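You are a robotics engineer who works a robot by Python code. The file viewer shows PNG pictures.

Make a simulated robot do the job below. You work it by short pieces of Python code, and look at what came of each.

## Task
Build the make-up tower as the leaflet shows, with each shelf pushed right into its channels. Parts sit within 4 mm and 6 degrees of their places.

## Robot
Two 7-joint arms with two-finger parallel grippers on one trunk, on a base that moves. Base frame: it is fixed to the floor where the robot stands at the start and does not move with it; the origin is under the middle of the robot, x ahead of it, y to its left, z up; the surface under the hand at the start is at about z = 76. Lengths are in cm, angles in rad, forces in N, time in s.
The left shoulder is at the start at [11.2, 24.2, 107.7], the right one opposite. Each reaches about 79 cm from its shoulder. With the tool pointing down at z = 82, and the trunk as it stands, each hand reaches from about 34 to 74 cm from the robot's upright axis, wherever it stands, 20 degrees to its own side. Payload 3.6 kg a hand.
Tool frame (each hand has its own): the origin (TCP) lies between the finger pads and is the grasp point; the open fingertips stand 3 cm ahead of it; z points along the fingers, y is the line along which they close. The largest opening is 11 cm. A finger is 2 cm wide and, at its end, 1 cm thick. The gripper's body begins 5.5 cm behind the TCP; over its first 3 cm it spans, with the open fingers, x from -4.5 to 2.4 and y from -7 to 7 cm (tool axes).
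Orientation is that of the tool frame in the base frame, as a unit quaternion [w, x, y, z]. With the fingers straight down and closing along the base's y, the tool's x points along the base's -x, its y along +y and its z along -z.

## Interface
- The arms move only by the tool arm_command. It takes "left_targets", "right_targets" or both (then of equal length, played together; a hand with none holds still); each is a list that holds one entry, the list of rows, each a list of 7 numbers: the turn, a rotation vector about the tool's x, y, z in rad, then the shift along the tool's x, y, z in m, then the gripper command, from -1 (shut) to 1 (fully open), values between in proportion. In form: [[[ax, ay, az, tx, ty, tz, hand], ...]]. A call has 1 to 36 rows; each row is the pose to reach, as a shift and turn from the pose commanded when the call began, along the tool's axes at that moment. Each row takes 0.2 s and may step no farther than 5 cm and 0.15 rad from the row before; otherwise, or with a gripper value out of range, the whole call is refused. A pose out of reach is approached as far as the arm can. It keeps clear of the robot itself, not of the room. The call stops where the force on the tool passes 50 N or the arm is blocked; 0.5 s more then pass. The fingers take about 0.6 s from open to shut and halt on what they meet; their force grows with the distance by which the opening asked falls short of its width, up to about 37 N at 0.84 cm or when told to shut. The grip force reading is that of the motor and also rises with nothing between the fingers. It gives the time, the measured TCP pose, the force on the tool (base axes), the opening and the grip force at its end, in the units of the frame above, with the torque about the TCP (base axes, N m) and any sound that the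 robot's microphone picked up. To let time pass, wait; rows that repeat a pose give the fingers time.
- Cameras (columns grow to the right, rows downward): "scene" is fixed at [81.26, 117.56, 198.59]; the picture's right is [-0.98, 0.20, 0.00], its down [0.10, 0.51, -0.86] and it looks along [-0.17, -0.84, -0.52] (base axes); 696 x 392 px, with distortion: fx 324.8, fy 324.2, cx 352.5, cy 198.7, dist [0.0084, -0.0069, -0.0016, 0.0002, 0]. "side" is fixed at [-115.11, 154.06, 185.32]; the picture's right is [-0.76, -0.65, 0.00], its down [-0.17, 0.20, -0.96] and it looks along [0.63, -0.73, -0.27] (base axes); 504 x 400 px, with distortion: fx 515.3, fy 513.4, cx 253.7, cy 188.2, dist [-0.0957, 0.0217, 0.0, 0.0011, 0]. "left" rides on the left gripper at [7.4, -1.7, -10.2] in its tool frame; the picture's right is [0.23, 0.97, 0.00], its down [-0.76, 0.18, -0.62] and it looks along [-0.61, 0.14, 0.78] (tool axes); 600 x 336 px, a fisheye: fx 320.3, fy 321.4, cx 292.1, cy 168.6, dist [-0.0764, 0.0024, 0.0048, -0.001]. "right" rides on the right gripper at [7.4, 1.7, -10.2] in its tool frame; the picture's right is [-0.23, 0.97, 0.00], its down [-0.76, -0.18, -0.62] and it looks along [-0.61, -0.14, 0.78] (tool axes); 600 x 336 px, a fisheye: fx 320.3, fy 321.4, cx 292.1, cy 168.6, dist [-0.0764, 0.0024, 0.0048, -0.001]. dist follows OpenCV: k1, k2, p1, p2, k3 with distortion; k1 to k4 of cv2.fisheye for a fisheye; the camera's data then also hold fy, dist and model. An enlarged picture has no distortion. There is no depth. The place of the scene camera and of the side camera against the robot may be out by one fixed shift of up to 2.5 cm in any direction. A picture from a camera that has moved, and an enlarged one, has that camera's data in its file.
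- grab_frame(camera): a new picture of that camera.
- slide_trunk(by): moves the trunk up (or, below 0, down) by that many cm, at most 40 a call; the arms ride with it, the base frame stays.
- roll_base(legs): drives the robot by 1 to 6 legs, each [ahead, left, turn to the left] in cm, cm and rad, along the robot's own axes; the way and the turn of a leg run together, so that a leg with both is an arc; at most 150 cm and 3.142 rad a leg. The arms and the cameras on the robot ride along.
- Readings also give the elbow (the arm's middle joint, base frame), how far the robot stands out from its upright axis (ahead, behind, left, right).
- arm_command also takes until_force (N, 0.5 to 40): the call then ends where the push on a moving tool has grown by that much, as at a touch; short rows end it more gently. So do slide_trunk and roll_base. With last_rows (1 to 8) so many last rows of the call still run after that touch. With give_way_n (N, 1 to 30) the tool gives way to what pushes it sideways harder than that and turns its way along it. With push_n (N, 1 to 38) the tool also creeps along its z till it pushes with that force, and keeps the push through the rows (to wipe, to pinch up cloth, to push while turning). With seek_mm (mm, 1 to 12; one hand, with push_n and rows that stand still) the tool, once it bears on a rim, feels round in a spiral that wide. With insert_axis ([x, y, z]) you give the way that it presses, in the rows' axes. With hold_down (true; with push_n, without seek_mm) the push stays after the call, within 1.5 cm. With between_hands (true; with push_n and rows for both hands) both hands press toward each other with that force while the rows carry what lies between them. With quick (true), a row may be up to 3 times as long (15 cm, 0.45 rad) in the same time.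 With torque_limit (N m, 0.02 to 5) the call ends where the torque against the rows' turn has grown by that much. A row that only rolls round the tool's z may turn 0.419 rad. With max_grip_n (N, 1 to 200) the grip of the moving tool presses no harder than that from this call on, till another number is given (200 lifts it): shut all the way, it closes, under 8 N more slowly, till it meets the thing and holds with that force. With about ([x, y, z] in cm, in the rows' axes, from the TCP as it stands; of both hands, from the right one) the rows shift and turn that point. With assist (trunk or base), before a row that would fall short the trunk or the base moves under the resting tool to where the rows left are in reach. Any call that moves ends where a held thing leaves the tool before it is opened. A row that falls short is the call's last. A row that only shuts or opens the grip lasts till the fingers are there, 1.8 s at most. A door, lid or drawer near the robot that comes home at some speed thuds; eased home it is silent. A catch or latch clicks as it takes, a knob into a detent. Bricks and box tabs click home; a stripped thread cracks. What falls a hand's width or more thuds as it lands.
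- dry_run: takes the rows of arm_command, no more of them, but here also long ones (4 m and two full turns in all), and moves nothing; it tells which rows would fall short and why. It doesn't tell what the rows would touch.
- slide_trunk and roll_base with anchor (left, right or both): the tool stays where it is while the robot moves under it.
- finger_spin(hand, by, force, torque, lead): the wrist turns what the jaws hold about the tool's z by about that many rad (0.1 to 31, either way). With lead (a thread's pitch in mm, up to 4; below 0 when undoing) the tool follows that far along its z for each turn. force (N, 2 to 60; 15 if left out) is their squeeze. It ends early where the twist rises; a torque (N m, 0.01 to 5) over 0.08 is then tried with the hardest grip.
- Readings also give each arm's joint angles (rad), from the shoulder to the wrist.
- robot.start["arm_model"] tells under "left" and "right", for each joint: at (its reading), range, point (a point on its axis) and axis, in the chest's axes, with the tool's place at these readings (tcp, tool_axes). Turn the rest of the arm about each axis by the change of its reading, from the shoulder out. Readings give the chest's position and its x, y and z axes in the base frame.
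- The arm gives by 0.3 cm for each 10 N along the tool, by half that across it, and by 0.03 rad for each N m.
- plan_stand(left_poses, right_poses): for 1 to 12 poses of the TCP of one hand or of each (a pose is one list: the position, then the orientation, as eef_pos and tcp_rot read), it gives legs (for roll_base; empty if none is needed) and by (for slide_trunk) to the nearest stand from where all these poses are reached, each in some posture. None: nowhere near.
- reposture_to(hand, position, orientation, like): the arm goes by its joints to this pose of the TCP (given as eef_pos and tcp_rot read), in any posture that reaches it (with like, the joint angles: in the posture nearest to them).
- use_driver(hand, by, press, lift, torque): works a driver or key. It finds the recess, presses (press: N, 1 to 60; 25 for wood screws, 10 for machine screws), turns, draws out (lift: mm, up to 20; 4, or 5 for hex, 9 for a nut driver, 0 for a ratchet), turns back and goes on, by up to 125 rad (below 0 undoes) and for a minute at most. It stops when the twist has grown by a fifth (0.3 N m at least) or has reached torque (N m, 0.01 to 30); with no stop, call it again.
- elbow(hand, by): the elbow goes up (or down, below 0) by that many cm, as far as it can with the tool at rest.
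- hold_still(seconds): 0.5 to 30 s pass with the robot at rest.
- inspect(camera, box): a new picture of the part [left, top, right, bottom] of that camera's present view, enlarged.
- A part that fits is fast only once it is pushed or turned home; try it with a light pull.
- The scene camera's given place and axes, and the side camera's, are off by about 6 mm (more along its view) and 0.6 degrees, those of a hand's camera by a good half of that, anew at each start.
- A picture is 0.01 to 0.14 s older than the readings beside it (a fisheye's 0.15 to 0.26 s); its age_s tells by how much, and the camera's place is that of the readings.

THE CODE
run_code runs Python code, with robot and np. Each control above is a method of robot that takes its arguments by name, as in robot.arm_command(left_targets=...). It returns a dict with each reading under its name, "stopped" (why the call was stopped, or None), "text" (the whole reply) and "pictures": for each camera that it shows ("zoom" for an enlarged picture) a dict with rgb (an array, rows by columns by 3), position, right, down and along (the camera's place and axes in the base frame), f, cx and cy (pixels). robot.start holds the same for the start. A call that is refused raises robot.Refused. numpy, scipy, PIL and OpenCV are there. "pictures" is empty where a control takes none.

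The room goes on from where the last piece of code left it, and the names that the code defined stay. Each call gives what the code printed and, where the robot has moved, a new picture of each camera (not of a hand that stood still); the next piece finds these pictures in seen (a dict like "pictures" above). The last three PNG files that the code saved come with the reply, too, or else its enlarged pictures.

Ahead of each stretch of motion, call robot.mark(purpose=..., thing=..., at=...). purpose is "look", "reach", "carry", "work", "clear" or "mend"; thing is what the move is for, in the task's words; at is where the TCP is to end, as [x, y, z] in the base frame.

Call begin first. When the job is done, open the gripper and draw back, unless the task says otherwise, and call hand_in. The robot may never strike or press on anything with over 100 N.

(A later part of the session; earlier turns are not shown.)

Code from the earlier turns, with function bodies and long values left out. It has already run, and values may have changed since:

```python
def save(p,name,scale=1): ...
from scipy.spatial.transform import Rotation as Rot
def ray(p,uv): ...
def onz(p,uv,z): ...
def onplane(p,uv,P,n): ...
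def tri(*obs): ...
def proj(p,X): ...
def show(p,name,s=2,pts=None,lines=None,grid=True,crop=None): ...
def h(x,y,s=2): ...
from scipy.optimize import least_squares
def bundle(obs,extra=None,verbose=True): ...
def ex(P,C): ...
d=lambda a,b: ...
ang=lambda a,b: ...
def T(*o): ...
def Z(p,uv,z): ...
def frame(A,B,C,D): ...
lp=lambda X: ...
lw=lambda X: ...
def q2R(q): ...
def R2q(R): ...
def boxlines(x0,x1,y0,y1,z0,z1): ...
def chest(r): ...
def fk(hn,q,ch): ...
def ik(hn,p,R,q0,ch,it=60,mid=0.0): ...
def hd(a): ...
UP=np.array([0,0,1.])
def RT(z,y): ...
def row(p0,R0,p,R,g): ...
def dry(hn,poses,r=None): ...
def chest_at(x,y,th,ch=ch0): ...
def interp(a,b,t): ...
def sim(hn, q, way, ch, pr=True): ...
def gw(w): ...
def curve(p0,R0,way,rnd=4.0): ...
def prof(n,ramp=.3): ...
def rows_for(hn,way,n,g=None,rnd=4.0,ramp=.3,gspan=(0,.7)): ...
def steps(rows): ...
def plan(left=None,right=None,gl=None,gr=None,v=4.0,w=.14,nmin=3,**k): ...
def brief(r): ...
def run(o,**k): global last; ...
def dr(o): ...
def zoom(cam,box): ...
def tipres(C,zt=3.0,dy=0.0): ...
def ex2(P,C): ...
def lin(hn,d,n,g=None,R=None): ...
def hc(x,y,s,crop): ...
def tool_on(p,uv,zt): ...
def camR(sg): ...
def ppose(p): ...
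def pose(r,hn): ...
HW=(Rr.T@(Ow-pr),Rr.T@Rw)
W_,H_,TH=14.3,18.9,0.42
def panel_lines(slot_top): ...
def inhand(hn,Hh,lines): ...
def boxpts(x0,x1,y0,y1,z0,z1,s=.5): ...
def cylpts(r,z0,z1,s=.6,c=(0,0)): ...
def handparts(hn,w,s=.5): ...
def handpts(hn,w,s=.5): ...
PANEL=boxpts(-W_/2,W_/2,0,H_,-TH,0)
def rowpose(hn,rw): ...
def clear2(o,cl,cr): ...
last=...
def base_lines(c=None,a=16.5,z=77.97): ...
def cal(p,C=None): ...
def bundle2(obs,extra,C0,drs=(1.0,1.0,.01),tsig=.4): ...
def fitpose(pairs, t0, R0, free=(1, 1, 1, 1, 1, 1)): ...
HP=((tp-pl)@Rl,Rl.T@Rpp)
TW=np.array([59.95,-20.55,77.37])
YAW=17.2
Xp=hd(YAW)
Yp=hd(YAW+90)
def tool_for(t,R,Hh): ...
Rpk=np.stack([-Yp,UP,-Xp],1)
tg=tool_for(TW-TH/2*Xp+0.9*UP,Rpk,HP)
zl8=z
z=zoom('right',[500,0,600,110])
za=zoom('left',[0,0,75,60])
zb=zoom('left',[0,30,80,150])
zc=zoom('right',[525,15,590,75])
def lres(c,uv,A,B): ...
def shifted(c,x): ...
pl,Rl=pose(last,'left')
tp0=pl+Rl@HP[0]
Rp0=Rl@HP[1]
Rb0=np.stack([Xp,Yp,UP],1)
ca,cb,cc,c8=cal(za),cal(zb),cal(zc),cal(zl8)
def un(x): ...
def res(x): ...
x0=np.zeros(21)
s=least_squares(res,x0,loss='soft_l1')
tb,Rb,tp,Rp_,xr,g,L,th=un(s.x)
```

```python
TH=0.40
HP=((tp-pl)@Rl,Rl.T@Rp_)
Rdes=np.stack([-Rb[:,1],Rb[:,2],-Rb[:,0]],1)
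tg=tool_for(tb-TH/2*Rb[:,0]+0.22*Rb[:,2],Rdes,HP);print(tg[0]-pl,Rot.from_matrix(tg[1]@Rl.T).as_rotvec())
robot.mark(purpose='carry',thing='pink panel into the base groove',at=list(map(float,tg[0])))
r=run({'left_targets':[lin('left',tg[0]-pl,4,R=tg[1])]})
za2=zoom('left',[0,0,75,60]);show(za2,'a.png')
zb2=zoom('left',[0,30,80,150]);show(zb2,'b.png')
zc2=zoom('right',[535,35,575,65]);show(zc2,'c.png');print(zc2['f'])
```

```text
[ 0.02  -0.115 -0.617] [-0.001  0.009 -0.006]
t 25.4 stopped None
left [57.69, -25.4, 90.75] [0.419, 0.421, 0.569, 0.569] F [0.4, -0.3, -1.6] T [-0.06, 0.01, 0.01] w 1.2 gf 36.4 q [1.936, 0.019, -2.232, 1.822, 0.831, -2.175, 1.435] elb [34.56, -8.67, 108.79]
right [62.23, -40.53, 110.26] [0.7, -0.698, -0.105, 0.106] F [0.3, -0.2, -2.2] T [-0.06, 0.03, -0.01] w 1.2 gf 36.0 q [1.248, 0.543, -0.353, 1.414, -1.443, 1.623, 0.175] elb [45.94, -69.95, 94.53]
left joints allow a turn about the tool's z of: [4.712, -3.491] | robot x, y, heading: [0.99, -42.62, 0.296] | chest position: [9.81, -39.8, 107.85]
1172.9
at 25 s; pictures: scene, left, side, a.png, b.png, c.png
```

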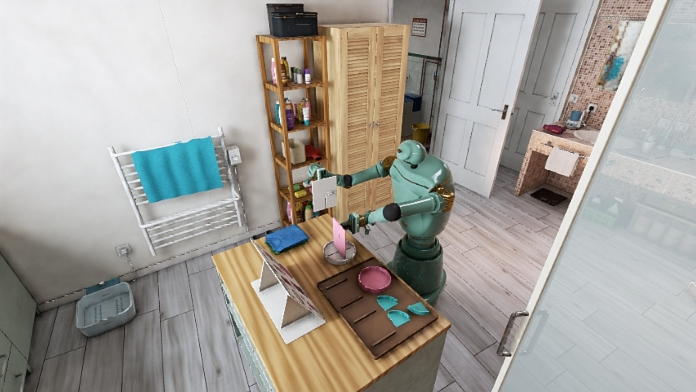

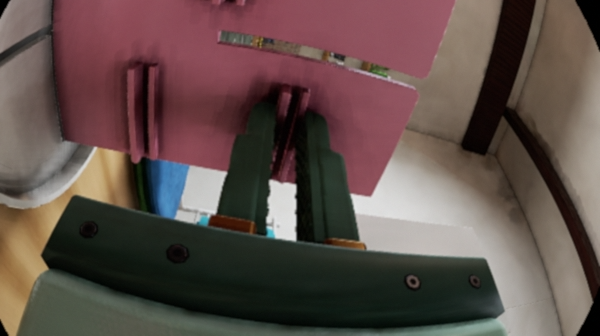

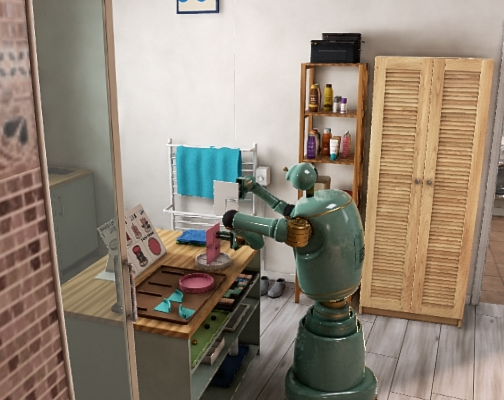

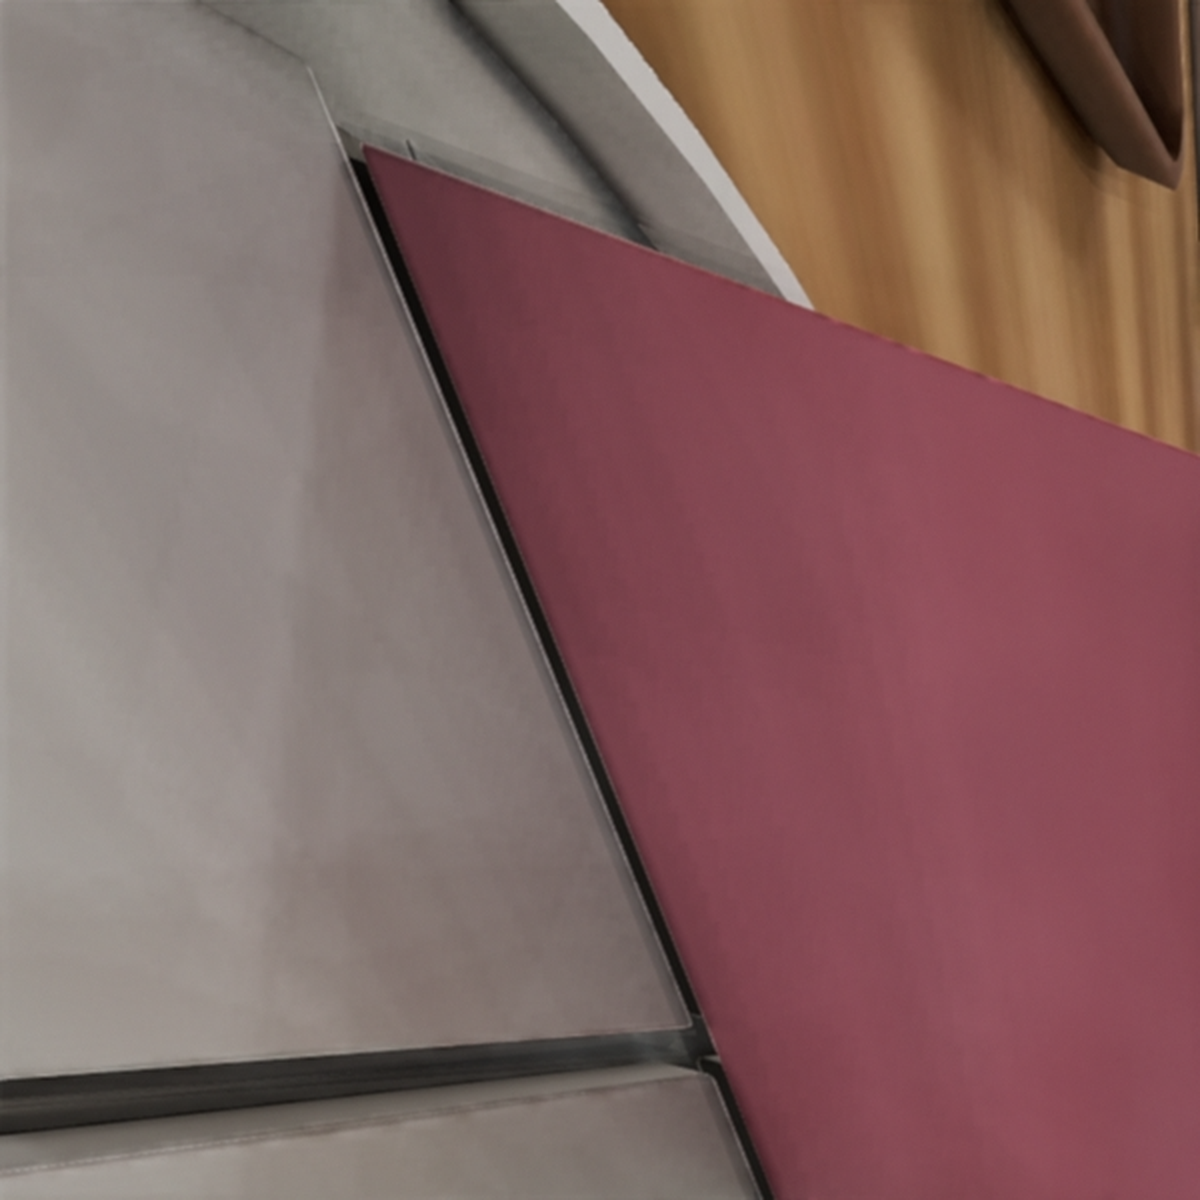

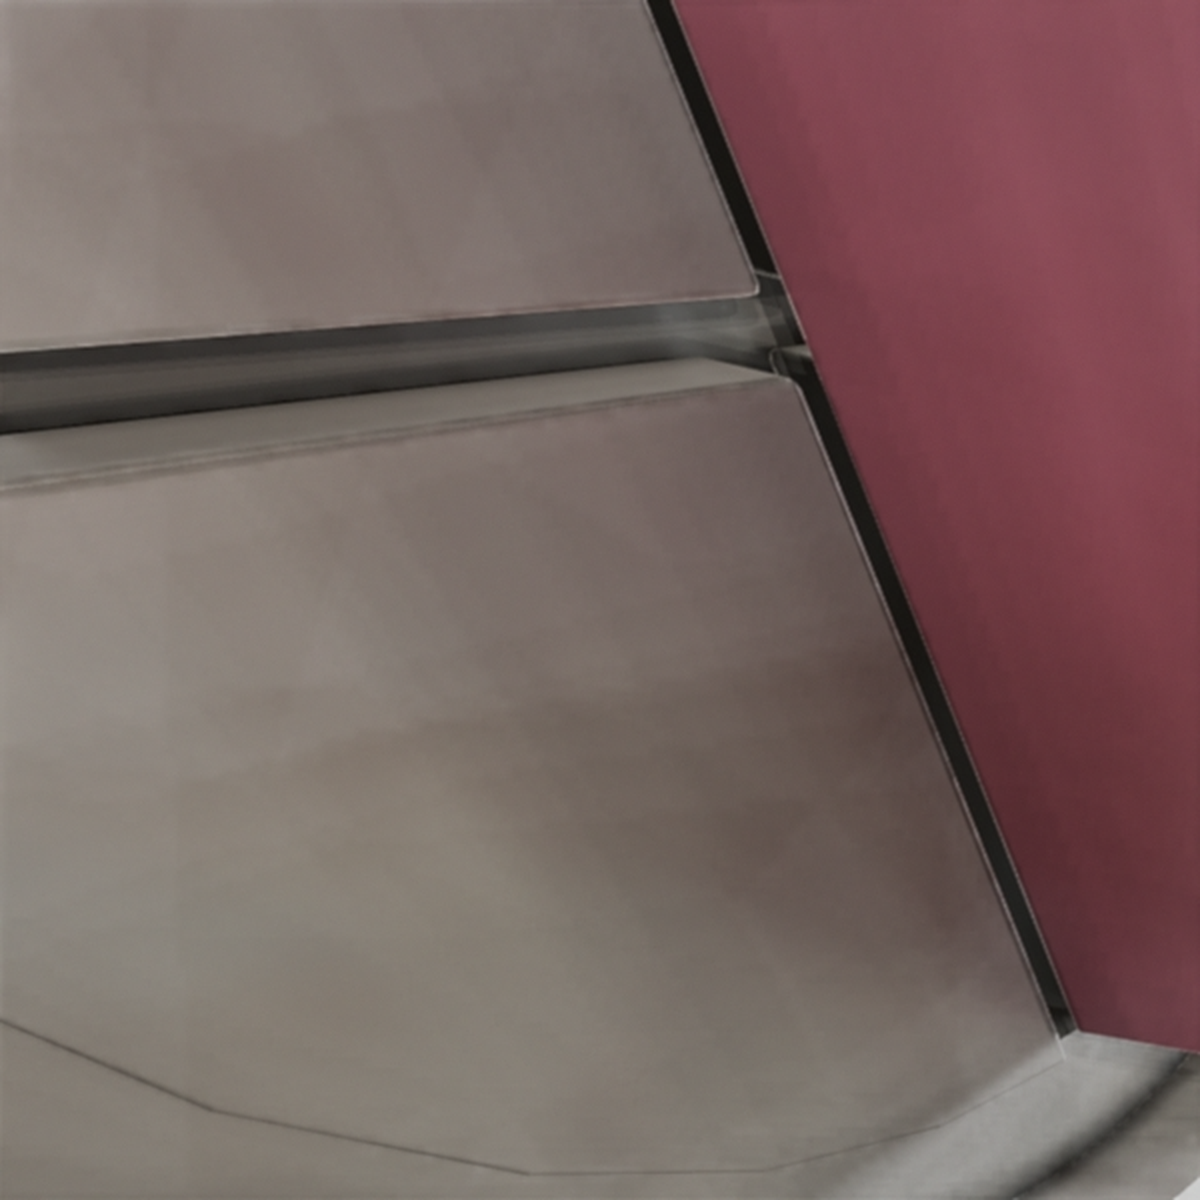

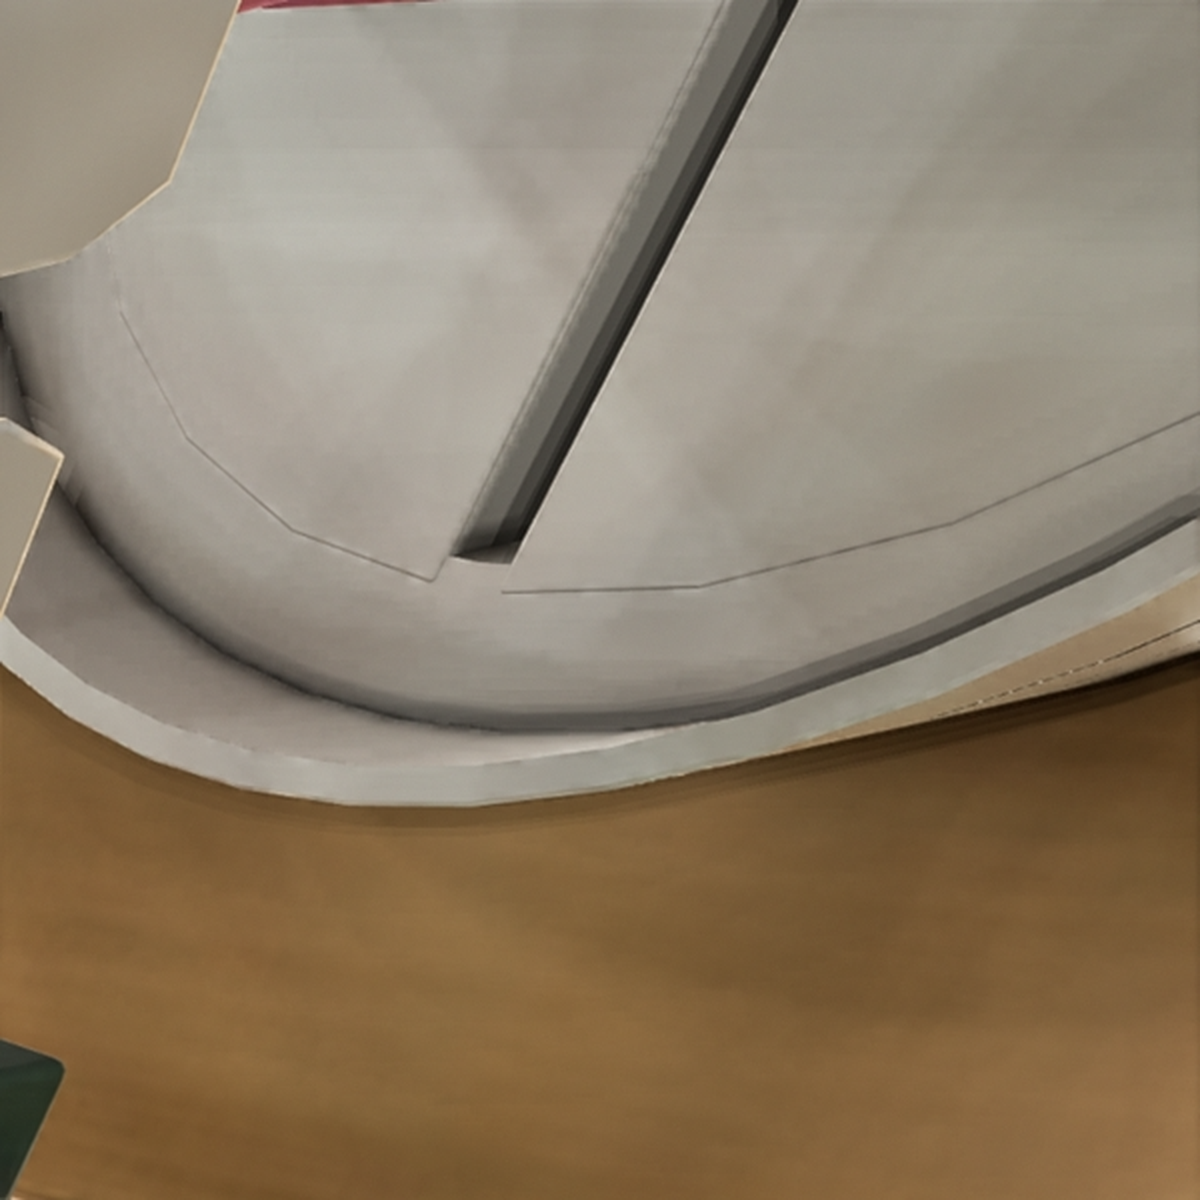

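```python
ca,cb=cal(za2),cal(zb2);pl,Rl=pose(last,'left');tp=pl+Rl@HP[0];Rp_=Rl@HP[1];tb0,Rb1=tb.copy(),Rb.copy()
def res(x):
    t=tb0+x[:3];R=Rot.from_rotvec(x[3:]).as_matrix()@Rb1;B=lambda a,b:t+R@[a,b,0];pt=lambda c,uv,X:list(proj(c,X)[0]-h(*uv))
    r=pt(ca,(339,126),B(-g,L))+pt(cb,(762,293),B(-g,g))+pt(cb,(796,385),B(-g,-g))+pt(cb,(1057,1041),B(-g,-L))
    r+=lres(cb,h(0,350),B(-6,g),B(0,g))+lres(cb,h(0,489),B(-6,-g),B(0,-g))+lres(cb,h(643,0),B(-g,0),B(-g,5))
    return np.array(r+list(x[3:5]/.002))
s=least_squares(res,np.zeros(6),loss='soft_l1');print(s.fun.round(1),s.x)
tb=tb0+s.x[:3];Rb=Rot.from_rotvec(s.x[3:]).as_matrix()@Rb1
for u in(-W_/2,W_/2): print((tp+Rp_@[u,0,-TH/2]-tb)@Rb)
print('top',(tp+Rp_@[0,H_,-TH/2]-tb)@Rb)
z=zoom('right',[540,15,580,45]);show(z,'a.png');print(z['f'])
```

```text
[-1.6  0.4  0.1  2.   0.1 -0.9  0.2  0.4 -0.1  0.6 -0.7  0.7  0.4] [-0.156 -0.166 -0.046  0.001  0.001 -0.001]
[-0.059  7.207  0.127]
[ 0.017 -7.093  0.195]
top [ 0.097  0.148 19.06 ]
986.0
at 25 s; pictures: a.png
```

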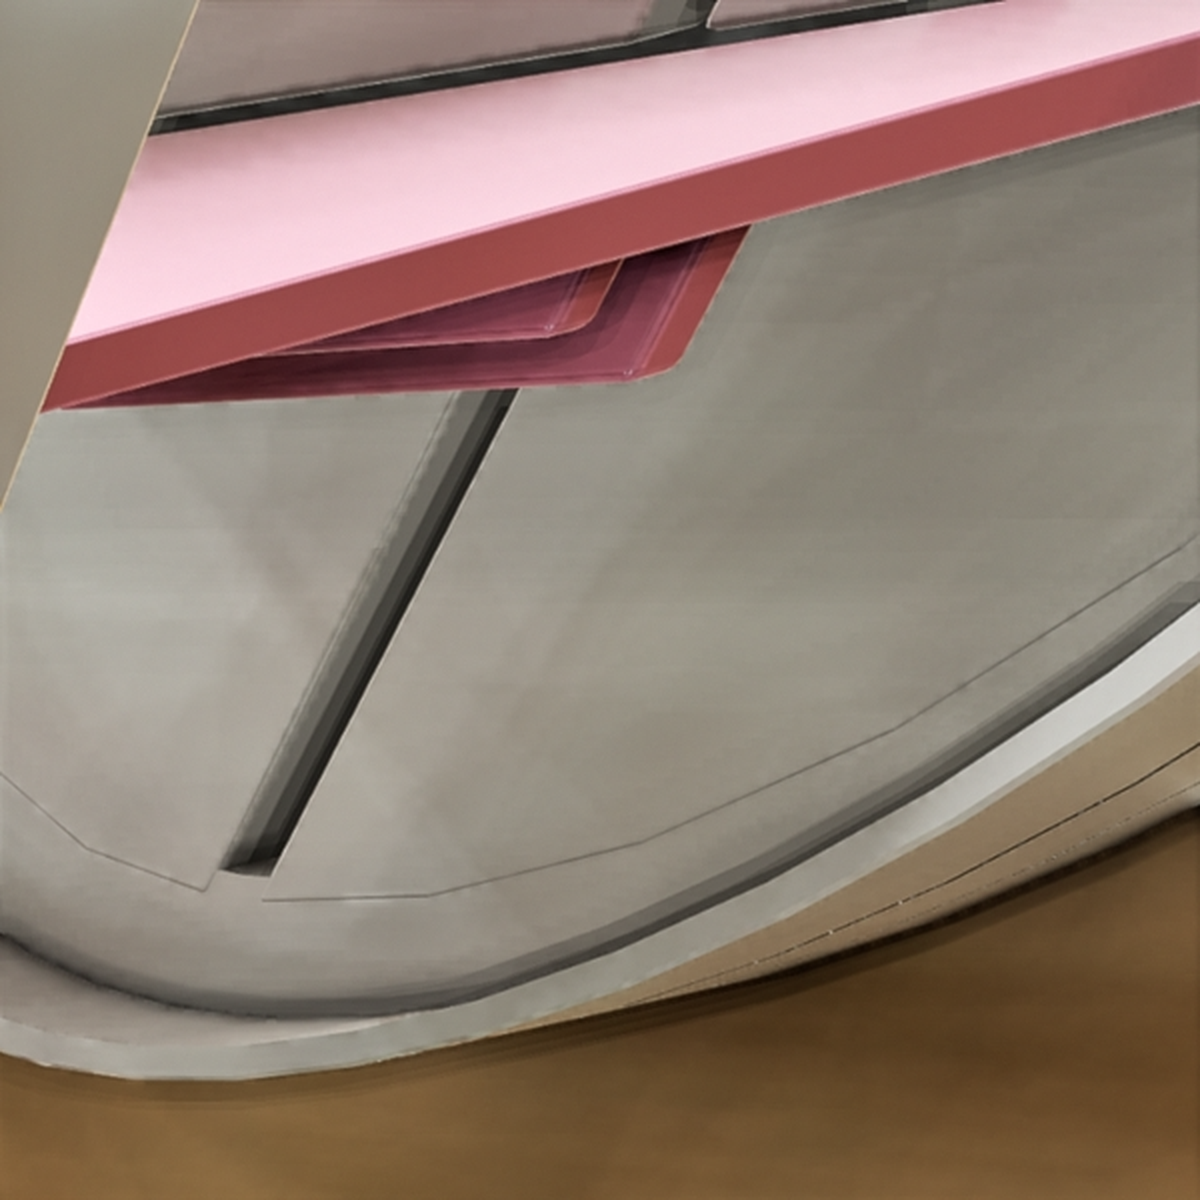

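```python
Rdes=np.stack([-Rb[:,1],Rb[:,2],-Rb[:,0]],1)
tg=tool_for(tb-TH/2*Rb[:,0]+0.16*Rb[:,2],Rdes,HP);print(tg[0]-pl,Rot.from_matrix(tg[1]@Rl.T).as_rotvec())
rows=[row(pl,Rl,tg[0],tg[1],-1)]*2+[row(pl,Rl,tg[0]-UP*.1*(i+1),tg[1],-1) for i in range(16)]
robot.mark(purpose='work',thing='press the pink panel into the base groove',at=list(map(float,tg[0]-UP*1.0)))
r=run({'left_targets':[rows]},until_force=8)
za3=zoom('left',[0,0,75,60]);show(za3,'a.png',s=1.5)
zb3=zoom('left',[0,30,80,150]);show(zb3,'b.png',s=1.5)
```

```text
[-0.048 -0.121 -0.041] [ 0.006 -0.005 -0.005]
t 29.1 stopped stopped in row 16 (left hand): the force on the tool changed by as much as was asked; the commanded pose now lies on the row's line, as far along as the tool got
left [57.59, -25.37, 89.89] [0.425, 0.419, 0.562, 0.572] F [-0.6, 0.6, 2.1] T [-0.03, -0.09, 0.01] w 1.2 gf 35.8 q [1.902, 0.016, -2.246, 1.803, 0.794, -2.182, 1.443] elb [34.7, -8.74, 107.77]
right [62.18, -40.52, 110.3] [0.7, -0.698, -0.105, 0.106] F [0.1, -0.3, -1.3] T [-0.06, 0.05, 0.02] w 1.2 gf 35.8 q [1.248, 0.543, -0.353, 1.415, -1.443, 1.623, 0.175] elb [45.94, -69.95, 94.53]
left joints allow a turn about the tool's z of: [4.712, -3.316] | robot x, y, heading: [0.99, -42.62, 0.296] | chest position: [9.76, -39.79, 107.86] | stopped in row 16 (left hand): the force on the tool changed by as much as was asked; the commanded pose now lies on the row's line, as far along as the tool got
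at 29 s; pictures: scene, left, side, a.png, b.png
```

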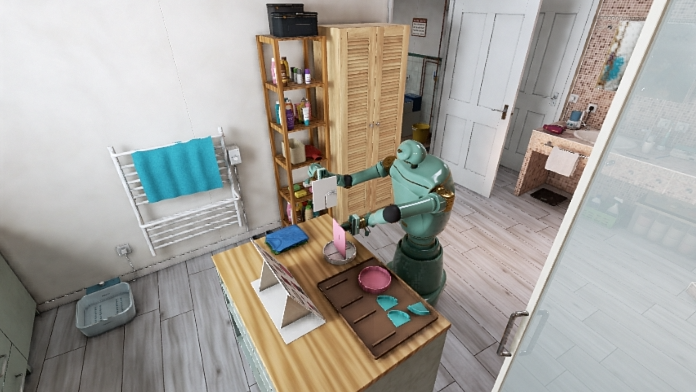

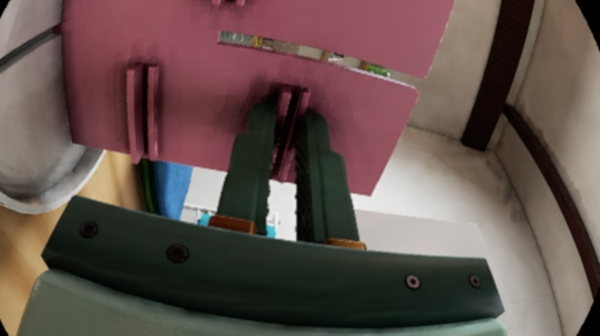

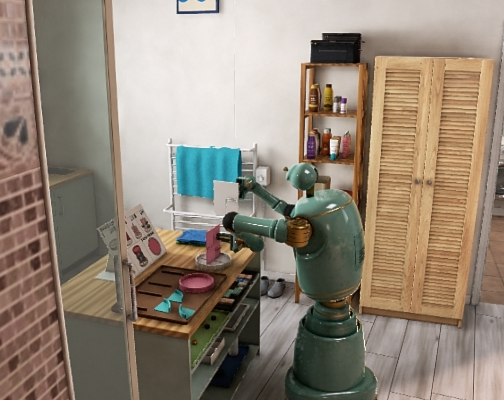

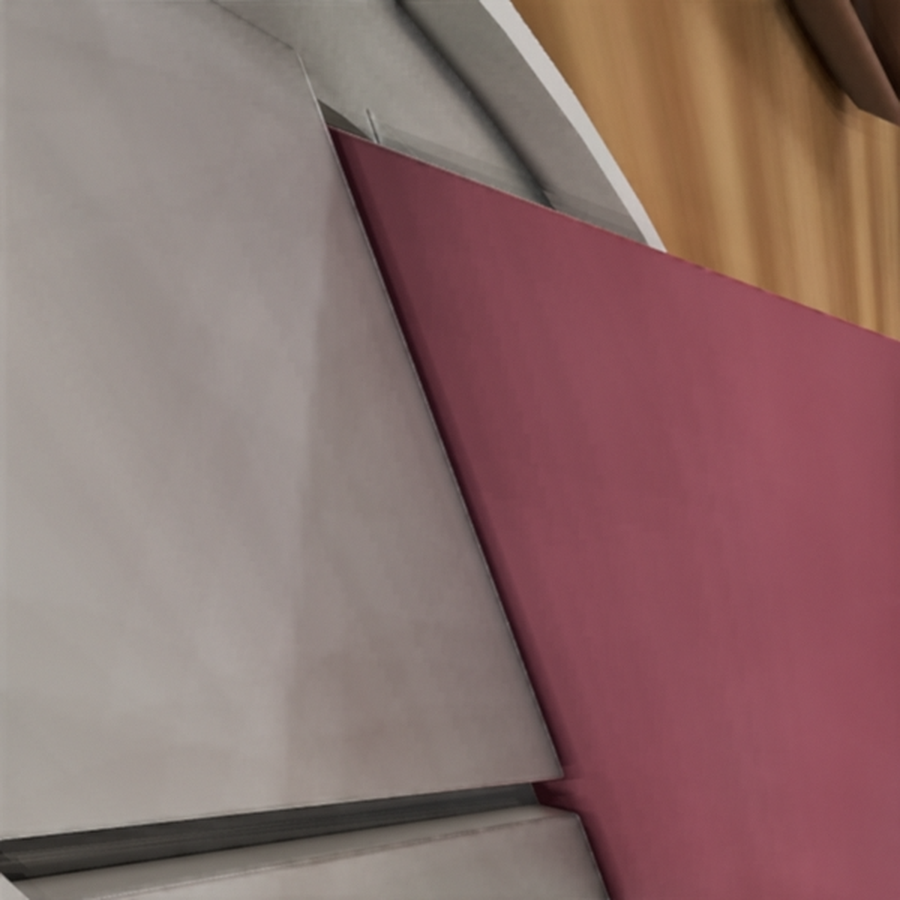

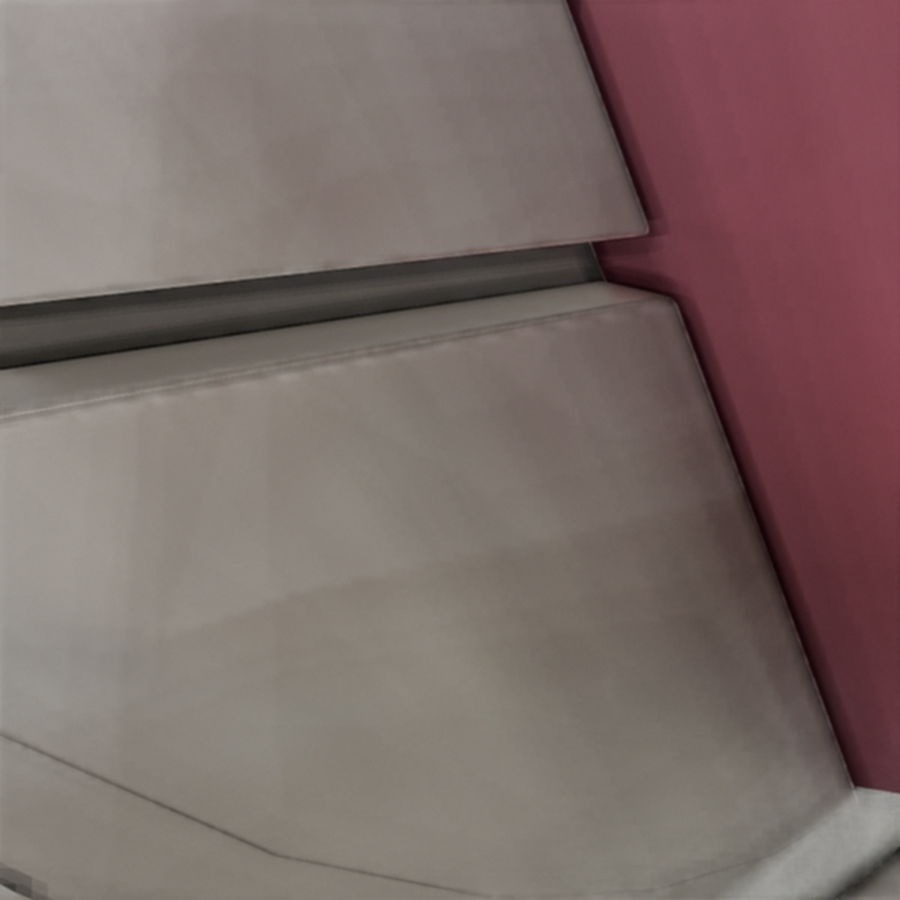

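```python
r=run({'left_targets':[lin('left',[0,0,-.6],8)]},until_force=15)
print(r['text'])
za3=zoom('left',[0,30,80,150]);show(za3,'a.png',s=1.5)
```

```text
t 31.1 stopped None
left [57.65, -25.47, 89.74] [0.427, 0.416, 0.558, 0.578] F [-2.6, 3.7, 15.0] T [0.03, -0.4, 0.16] w 1.2 gf 35.9 q [1.888, 0.012, -2.246, 1.791, 0.784, -2.197, 1.449] elb [34.94, -8.83, 107.63]
right [62.08, -40.44, 110.28] [0.7, -0.698, -0.105, 0.106] F [0.2, 0.3, -0.8] T [-0.08, 0.02, 0.0] w 1.2 gf 35.7 q [1.248, 0.543, -0.353, 1.414, -1.443, 1.623, 0.175] elb [45.94, -69.95, 94.53]
left joints allow a turn about the tool's z of: [4.712, -3.316] | robot x, y, heading: [0.99, -42.62, 0.296] | chest position: [9.72, -39.89, 107.87]
time_s: 31.1
left_eef_pos: [57.65, -25.47, 89.74]
left_tcp_rot: [0.427, 0.416, 0.558, 0.578]
left_wrist_force: [-2.6, 3.7, 15.0]
left_torque: [0.03, -0.4, 0.16]
left_gripper_width: 1.2
left_grasp_force: 35.9
left_joint angles: [1.888, 0.012, -2.246, 1.791, 0.784, -2.197, 1.449]
left_elbow: [34.94, -8.83, 107.63]
right_eef_pos: [62.08, -40.44, 110.28]
right_tcp_rot: [0.7, -0.698, -0.105, 0.106]
right_wrist_force: [0.2, 0.3, -0.8]
right_torque: [-0.08, 0.02, 0.0]
right_gripper_width: 1.2
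right_grasp_force: 35.7
right_joint angles: [1.248, 0.543, -0.353, 1.414, -1.443, 1.623, 0.175]
right_elbow: [45.94, -69.95, 94.53]
left joints allow a turn about the tool's z of: [4.712, -3.316]
trunk travel left (down, up): [-19.2, 57.1]
robot x, y, heading: [0.99, -42.62, 0.296]
stands out: [69.4, 27.1, 30.8, 46.6]
chest position: [9.72, -39.89, 107.87]
chest axes: [[0.9234, 0.2822, -0.2602], [-0.2924, 0.9563, -0.0003], [0.2487, 0.0763, 0.9656]]
at 31 s; pictures: scene, side, a.png
```

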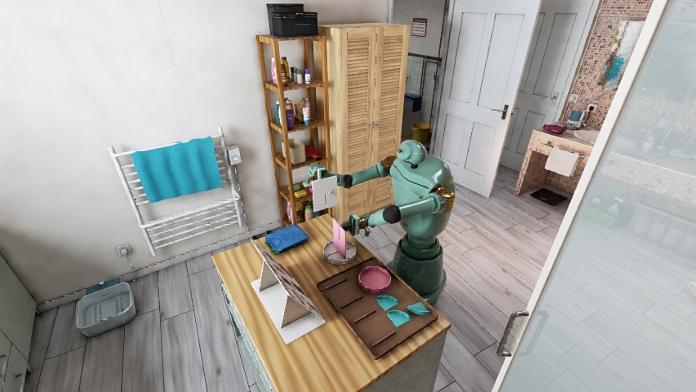

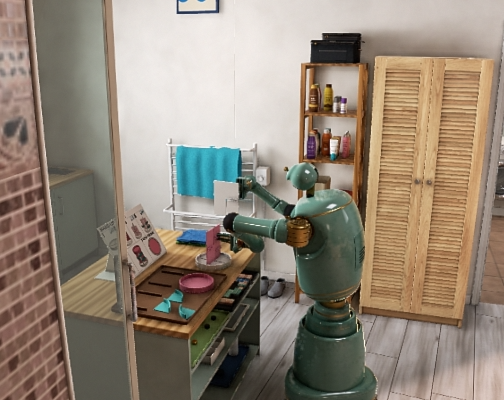

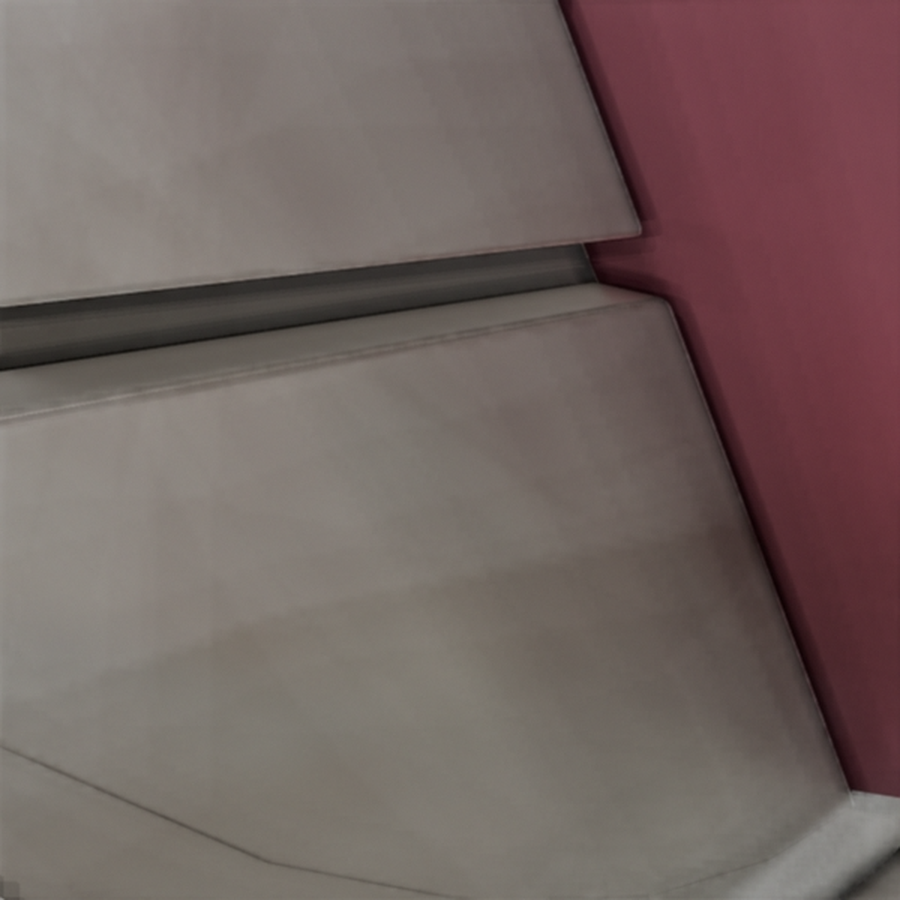

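```python
robot.mark(purpose='work',thing='light pull on the pink panel',at=[57.65,-25.4,90.1])
rows=lin('left',[0,0,.95],5);rows+=[rows[-1]]*3
r=run({'left_targets':[rows]})
za4=zoom('left',[0,30,80,150]);show(za4,'a.png',s=1.5)
```

```text
t 32.8 stopped None
left [57.54, -25.6, 90.03] [0.424, 0.421, 0.564, 0.57] F [-1.1, -0.1, -2.1] T [-0.03, 0.05, 0.02] w 1.2 gf 35.4 q [1.904, 0.021, -2.234, 1.808, 0.794, -2.182, 1.431] elb [34.88, -8.71, 107.57]
right [62.19, -40.5, 110.2] [0.7, -0.698, -0.105, 0.106] F [0.4, 0.4, -0.9] T [-0.04, 0.05, 0.0] w 1.2 gf 35.4 q [1.248, 0.545, -0.353, 1.415, -1.443, 1.623, 0.176] elb [45.94, -69.95, 94.53]
left_mean force: [0.28, 0.48, -1.75] | right_mean force: [0.09, -0.08, -1.81] | left joints allow a turn about the tool's z of: [4.712, -3.316] | robot x, y, heading: [0.98, -42.62, 0.296] | chest position: [9.77, -39.78, 107.93]
at 33 s; pictures: scene, side, a.png
```

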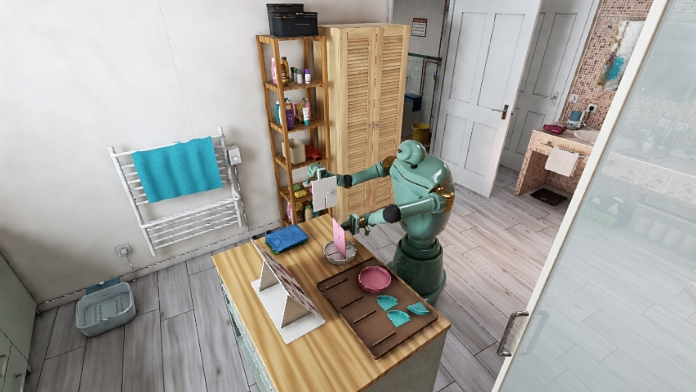

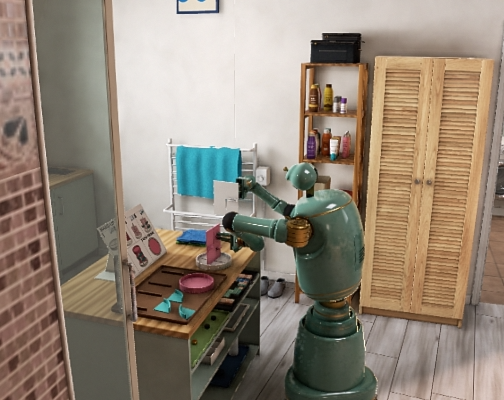

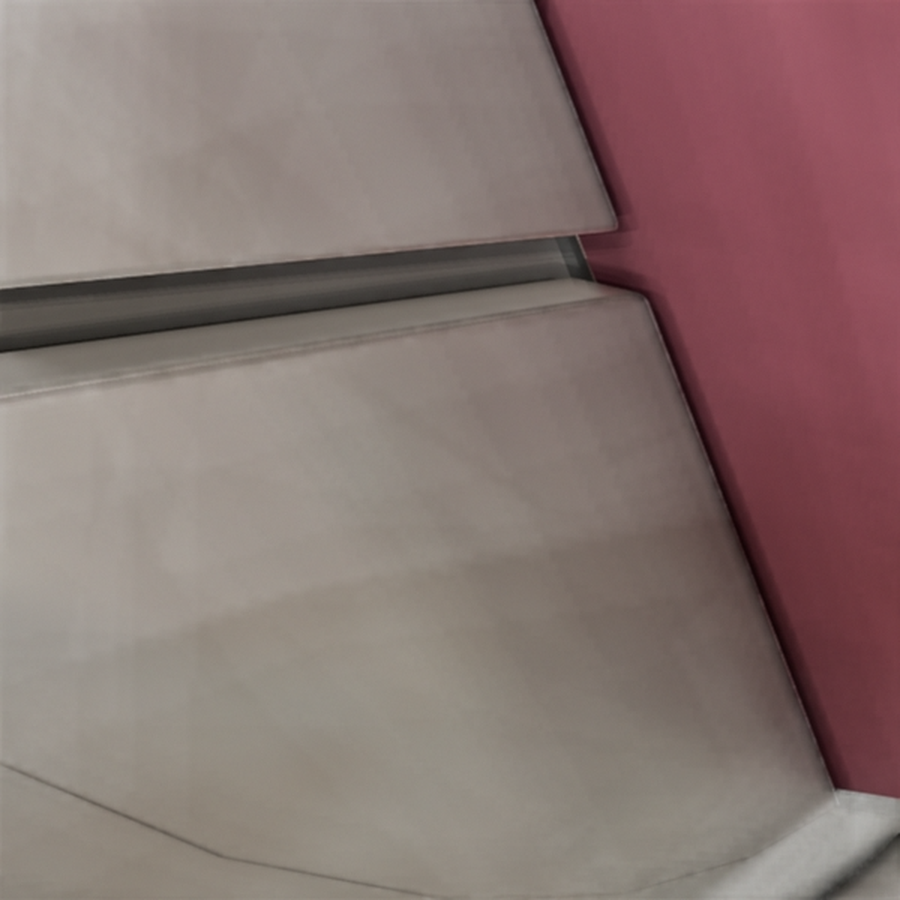

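```python
zw=zoom('right',[150,0,570,220]);show(cal(zw),'a.png',lines=inhand('right',(HW[0]+[0,0,.6],HW[1]),panel_lines(0)));print(zw['f'])
zw2=zoom('right',[330,0,590,150]);show(zw2,'b.png');print(zw2['f'])
```

```text
264.8
287.6
at 33 s; pictures: a.png, b.png
```

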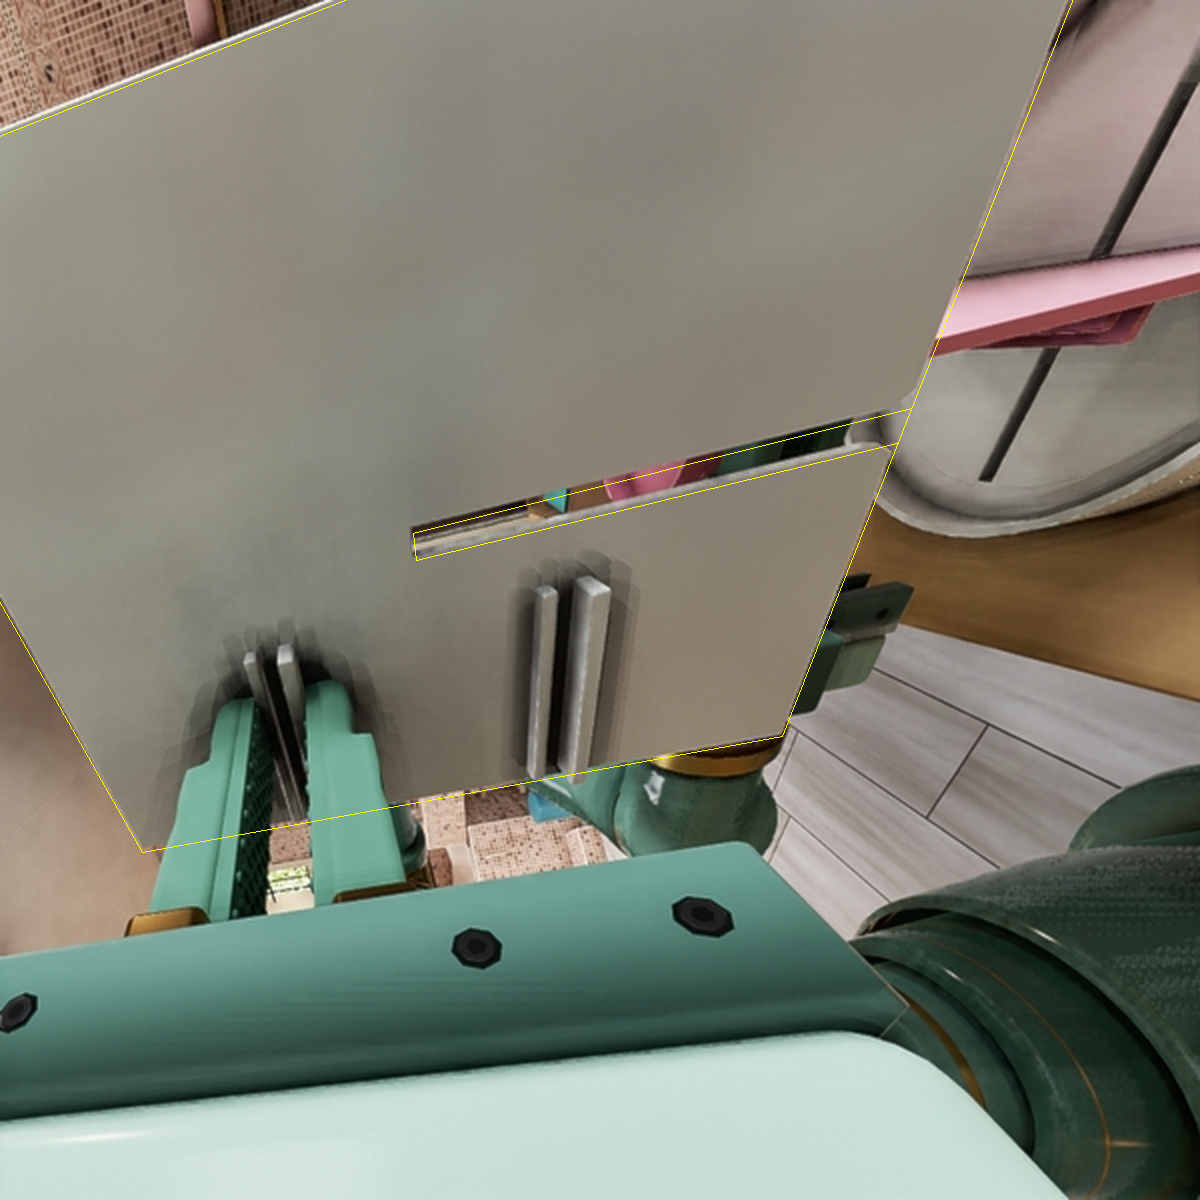

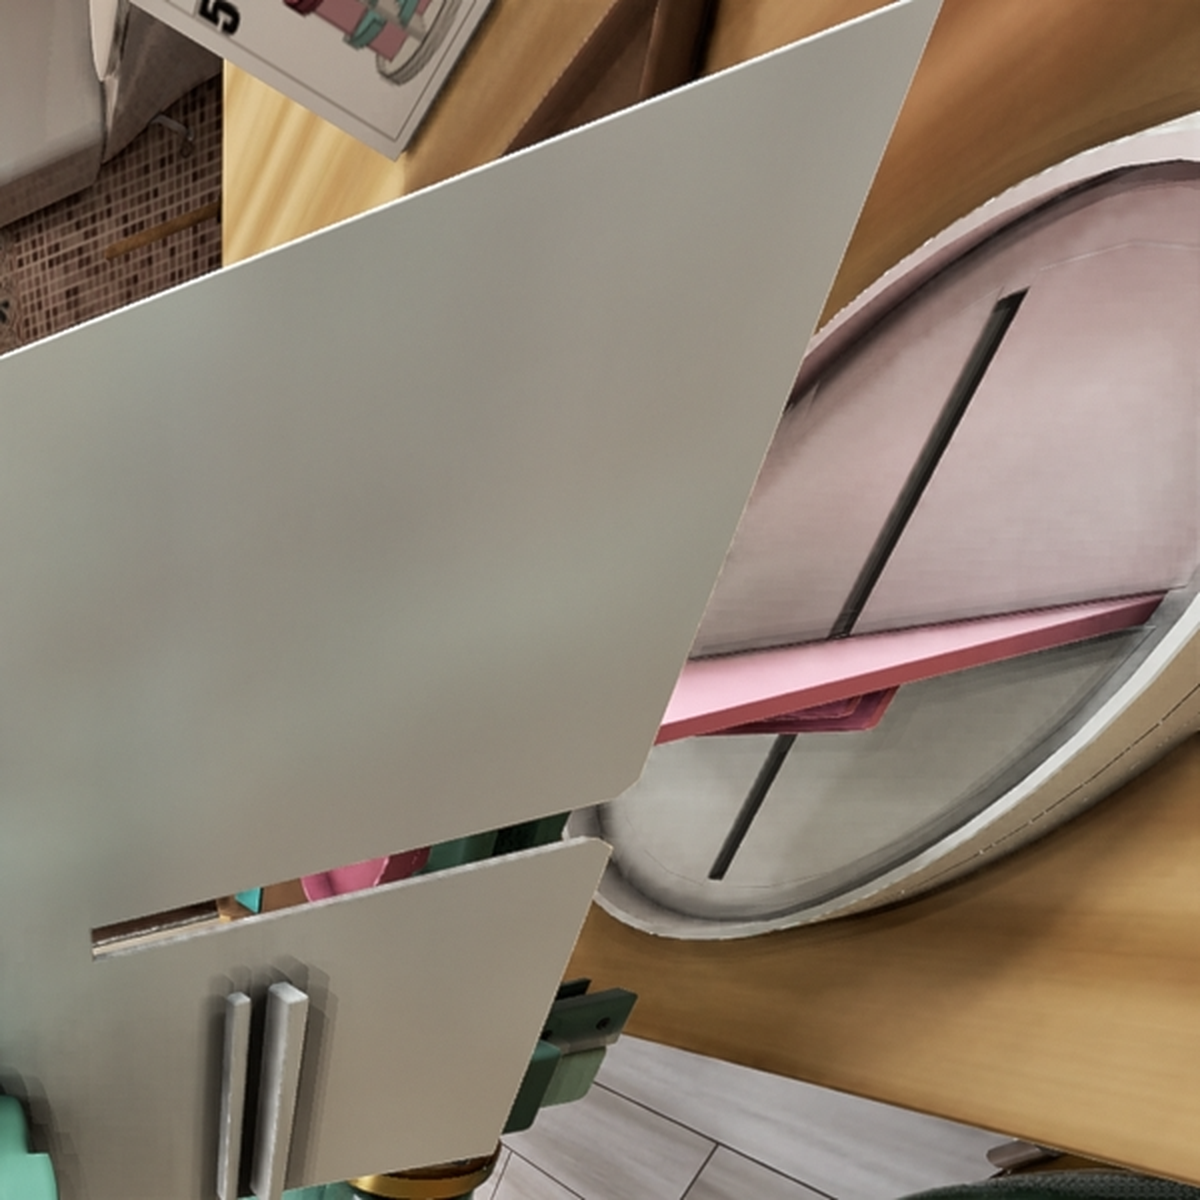

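```python
def fit(items,t0,R0,prior=(5,5,5,.2,.2,.2),verbose=True):
    cs={id(i[0]):cal(i[0]) for i in items}
    def un(x): return t0+x[:3],Rot.from_rotvec(x[3:]).as_matrix()@R0
    def res(x):
        t,R=un(x);r=[]
        for it in items:
            c=cs[id(it[0])];M=[t+R@np.array(m,float) for m in it[2:]]
            r+=list(proj(c,M[0])[0]-it[1]) if len(M)==1 else lres(c,it[1],*M)
        return np.array(r+list(x/np.array(prior)))
    s=least_squares(res,np.zeros(6),loss='soft_l1')
    if verbose: print('res',s.fun[:-6].round(1),'dx',s.x)
    return un(s.x)
pr,Rr=pose(last,'right');a=W_/2
tw,Rww=fit([(zw,h(781,736),[-a,0,0]),(zw,h(143,851),[-a,H_,0]),(zw,h(411,527),[.28,9.45,0]),(zw,h(413,557),[-.28,9.45,0]),(zw2,h(91,929),[.28,9.45,0]),
 (zw2,h(0,354),[a,0,0],[a,9,0]),(zw2,h(908,0),[a,0,0],[a,9,0]),(zw2,h(941,0),[0,0,0],[a,0,0]),(zw2,h(641,778),[0,0,0],[a,0,0]),(zw2,h(612,848),[0,0,0],[a,0,0]),(zw,h(0,598),[0,H_,0],[-a,H_,0]),(zw2,h(570,812),[.28,0,0],[.28,9,0])],pr+Rr@(HW[0]+[0,0,.6]),Rr@HW[1])
HW=((tw-pr)@Rr,Rr.T@Rww);print(HW)
tbr,Rbr=fit([(zw2,h(1029,287),[L,-g,0]),(zw2,h(1001,298),[L,g,0]),(zw2,h(707,878),[-L,g,0]),(zw2,h(724,879),[-L,-g,0]),(zw2,h(1167,591),[g,-L,0]),(zw2,h(690,655),[g,0,0],[g,5,0])],tb,Rb,(1,1,1,.004,.004,.02))
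print(tbr,Rbr)
DEP=0.78
Rdes=np.stack([Rbr[:,0],Rbr[:,2],-Rbr[:,1]],1)
tg=tool_for(tbr-TH/2*Rbr[:,1]+(H_-DEP+1.0)*Rbr[:,2],Rdes,HW);print(tg,pr)
pl,Rl=pose(last,'left')
o=plan(left=[(pl-[0,0,.33],Rl)],right=[(tg[0]-3*Yp+[0,0,.5],tg[1]),tg],v=2.2,rnd=2)
cr=np.vstack([handpts('right',1.2),PANEL@HW[1].T+HW[0]]);cl=np.vstack([handpts('left',1.2),PANEL@HP[1].T+HP[0]])
print(clear2(o,cl,cr)[:,0]);dr(o)
```

```text
res [ 0.2 -0.2 -1.9 -0.8  0.2  0.4  0.3 -0.8  0.3  0.5  0.3 -0.1 -0.   0.5 -0.3 -0.5 -0.1] dx [ 0.056  0.052  0.034 -0.005  0.003  0.01 ]
(array([ 3.837, 13.147,  3.001]), array([[ 1.   ,  0.002,  0.014],
       [ 0.003, -1.   , -0.004],
       [ 0.014,  0.005, -1.   ]]))
res [ 1.1 -0.6 -0.9  0.9 -0.1 -1.  -1.2 -0.4  0.4  0.1  0.9] dx [-0.382  0.03  -0.328 -0.001 -0.001 -0.004]
[ 59.622 -20.823  77.179] [[ 0.959 -0.282 -0.001]
 [ 0.282  0.959 -0.006]
 [ 0.002  0.005  1.   ]]
(array([ 56.748, -25.195, 109.395]), array([[ 0.963,  0.002, -0.269],
       [ 0.269,  0.011,  0.963],
       [ 0.005, -1.   ,  0.01 ]])) [ 62.13  -40.507 110.137]
[8.2 7.  5.1 3.  1.3 1.2 1.2 1.  0.8 0.7]
10 rows: every row is in reach
at 33 s; pictures: scene, side
```

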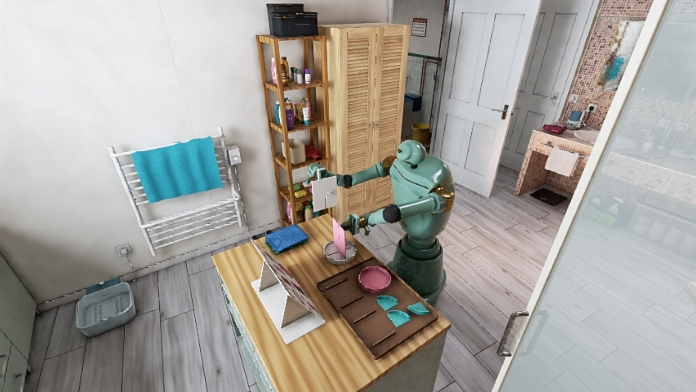

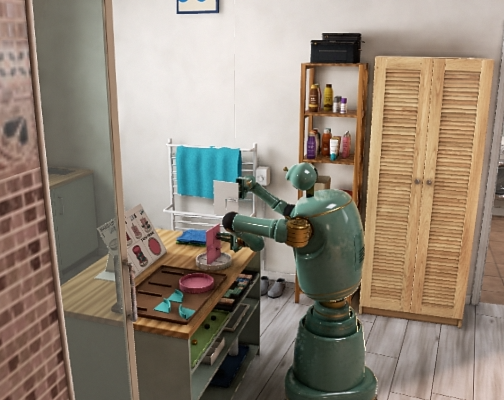

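```python
robot.mark(purpose='carry',thing='white panel over the pink panel',at=list(map(float,tg[0])))
r=run(o)
def pinkw():
    p,R=pose(last,'left');return p+R@HP[0],R@HP[1]
def whitew():
    p,R=pose(last,'right');return p+R@HW[0],R@HW[1]
z1_=zoom('left',[330,0,520,200]);show(cal(z1_),'a.png',lines=inhand('right',HW,panel_lines(0))+inhand('left',HP,panel_lines(1)))
z2_=zoom('right',[470,0,600,140]);show(cal(z2_),'b.png',lines=inhand('right',HW,panel_lines(0))+inhand('left',HP,panel_lines(1)))
```

```text
t 35.2 stopped None
left [57.58, -25.46, 89.82] [0.425, 0.42, 0.563, 0.572] F [0.2, 0.4, 3.1] T [-0.03, -0.09, 0.06] w 1.2 gf 35.5 q [1.895, 0.021, -2.238, 1.803, 0.789, -2.185, 1.435] elb [34.85, -8.66, 107.69]
right [56.67, -25.02, 109.3] [0.705, -0.696, -0.095, 0.096] F [-0.3, 0.3, -2.0] T [-0.08, 0.05, 0.03] w 1.2 gf 35.6 q [1.239, 0.262, -0.497, 1.538, -1.623, 1.264, 0.454] elb [45.84, -60.94, 92.41]
left joints allow a turn about the tool's z of: [4.712, -3.316] | right joints allow a turn about the tool's z of: [2.618, -3.316] | robot x, y, heading: [0.98, -42.62, 0.296] | chest position: [9.74, -39.78, 107.94]
at 35 s; pictures: scene, right, side, a.png, b.png
```

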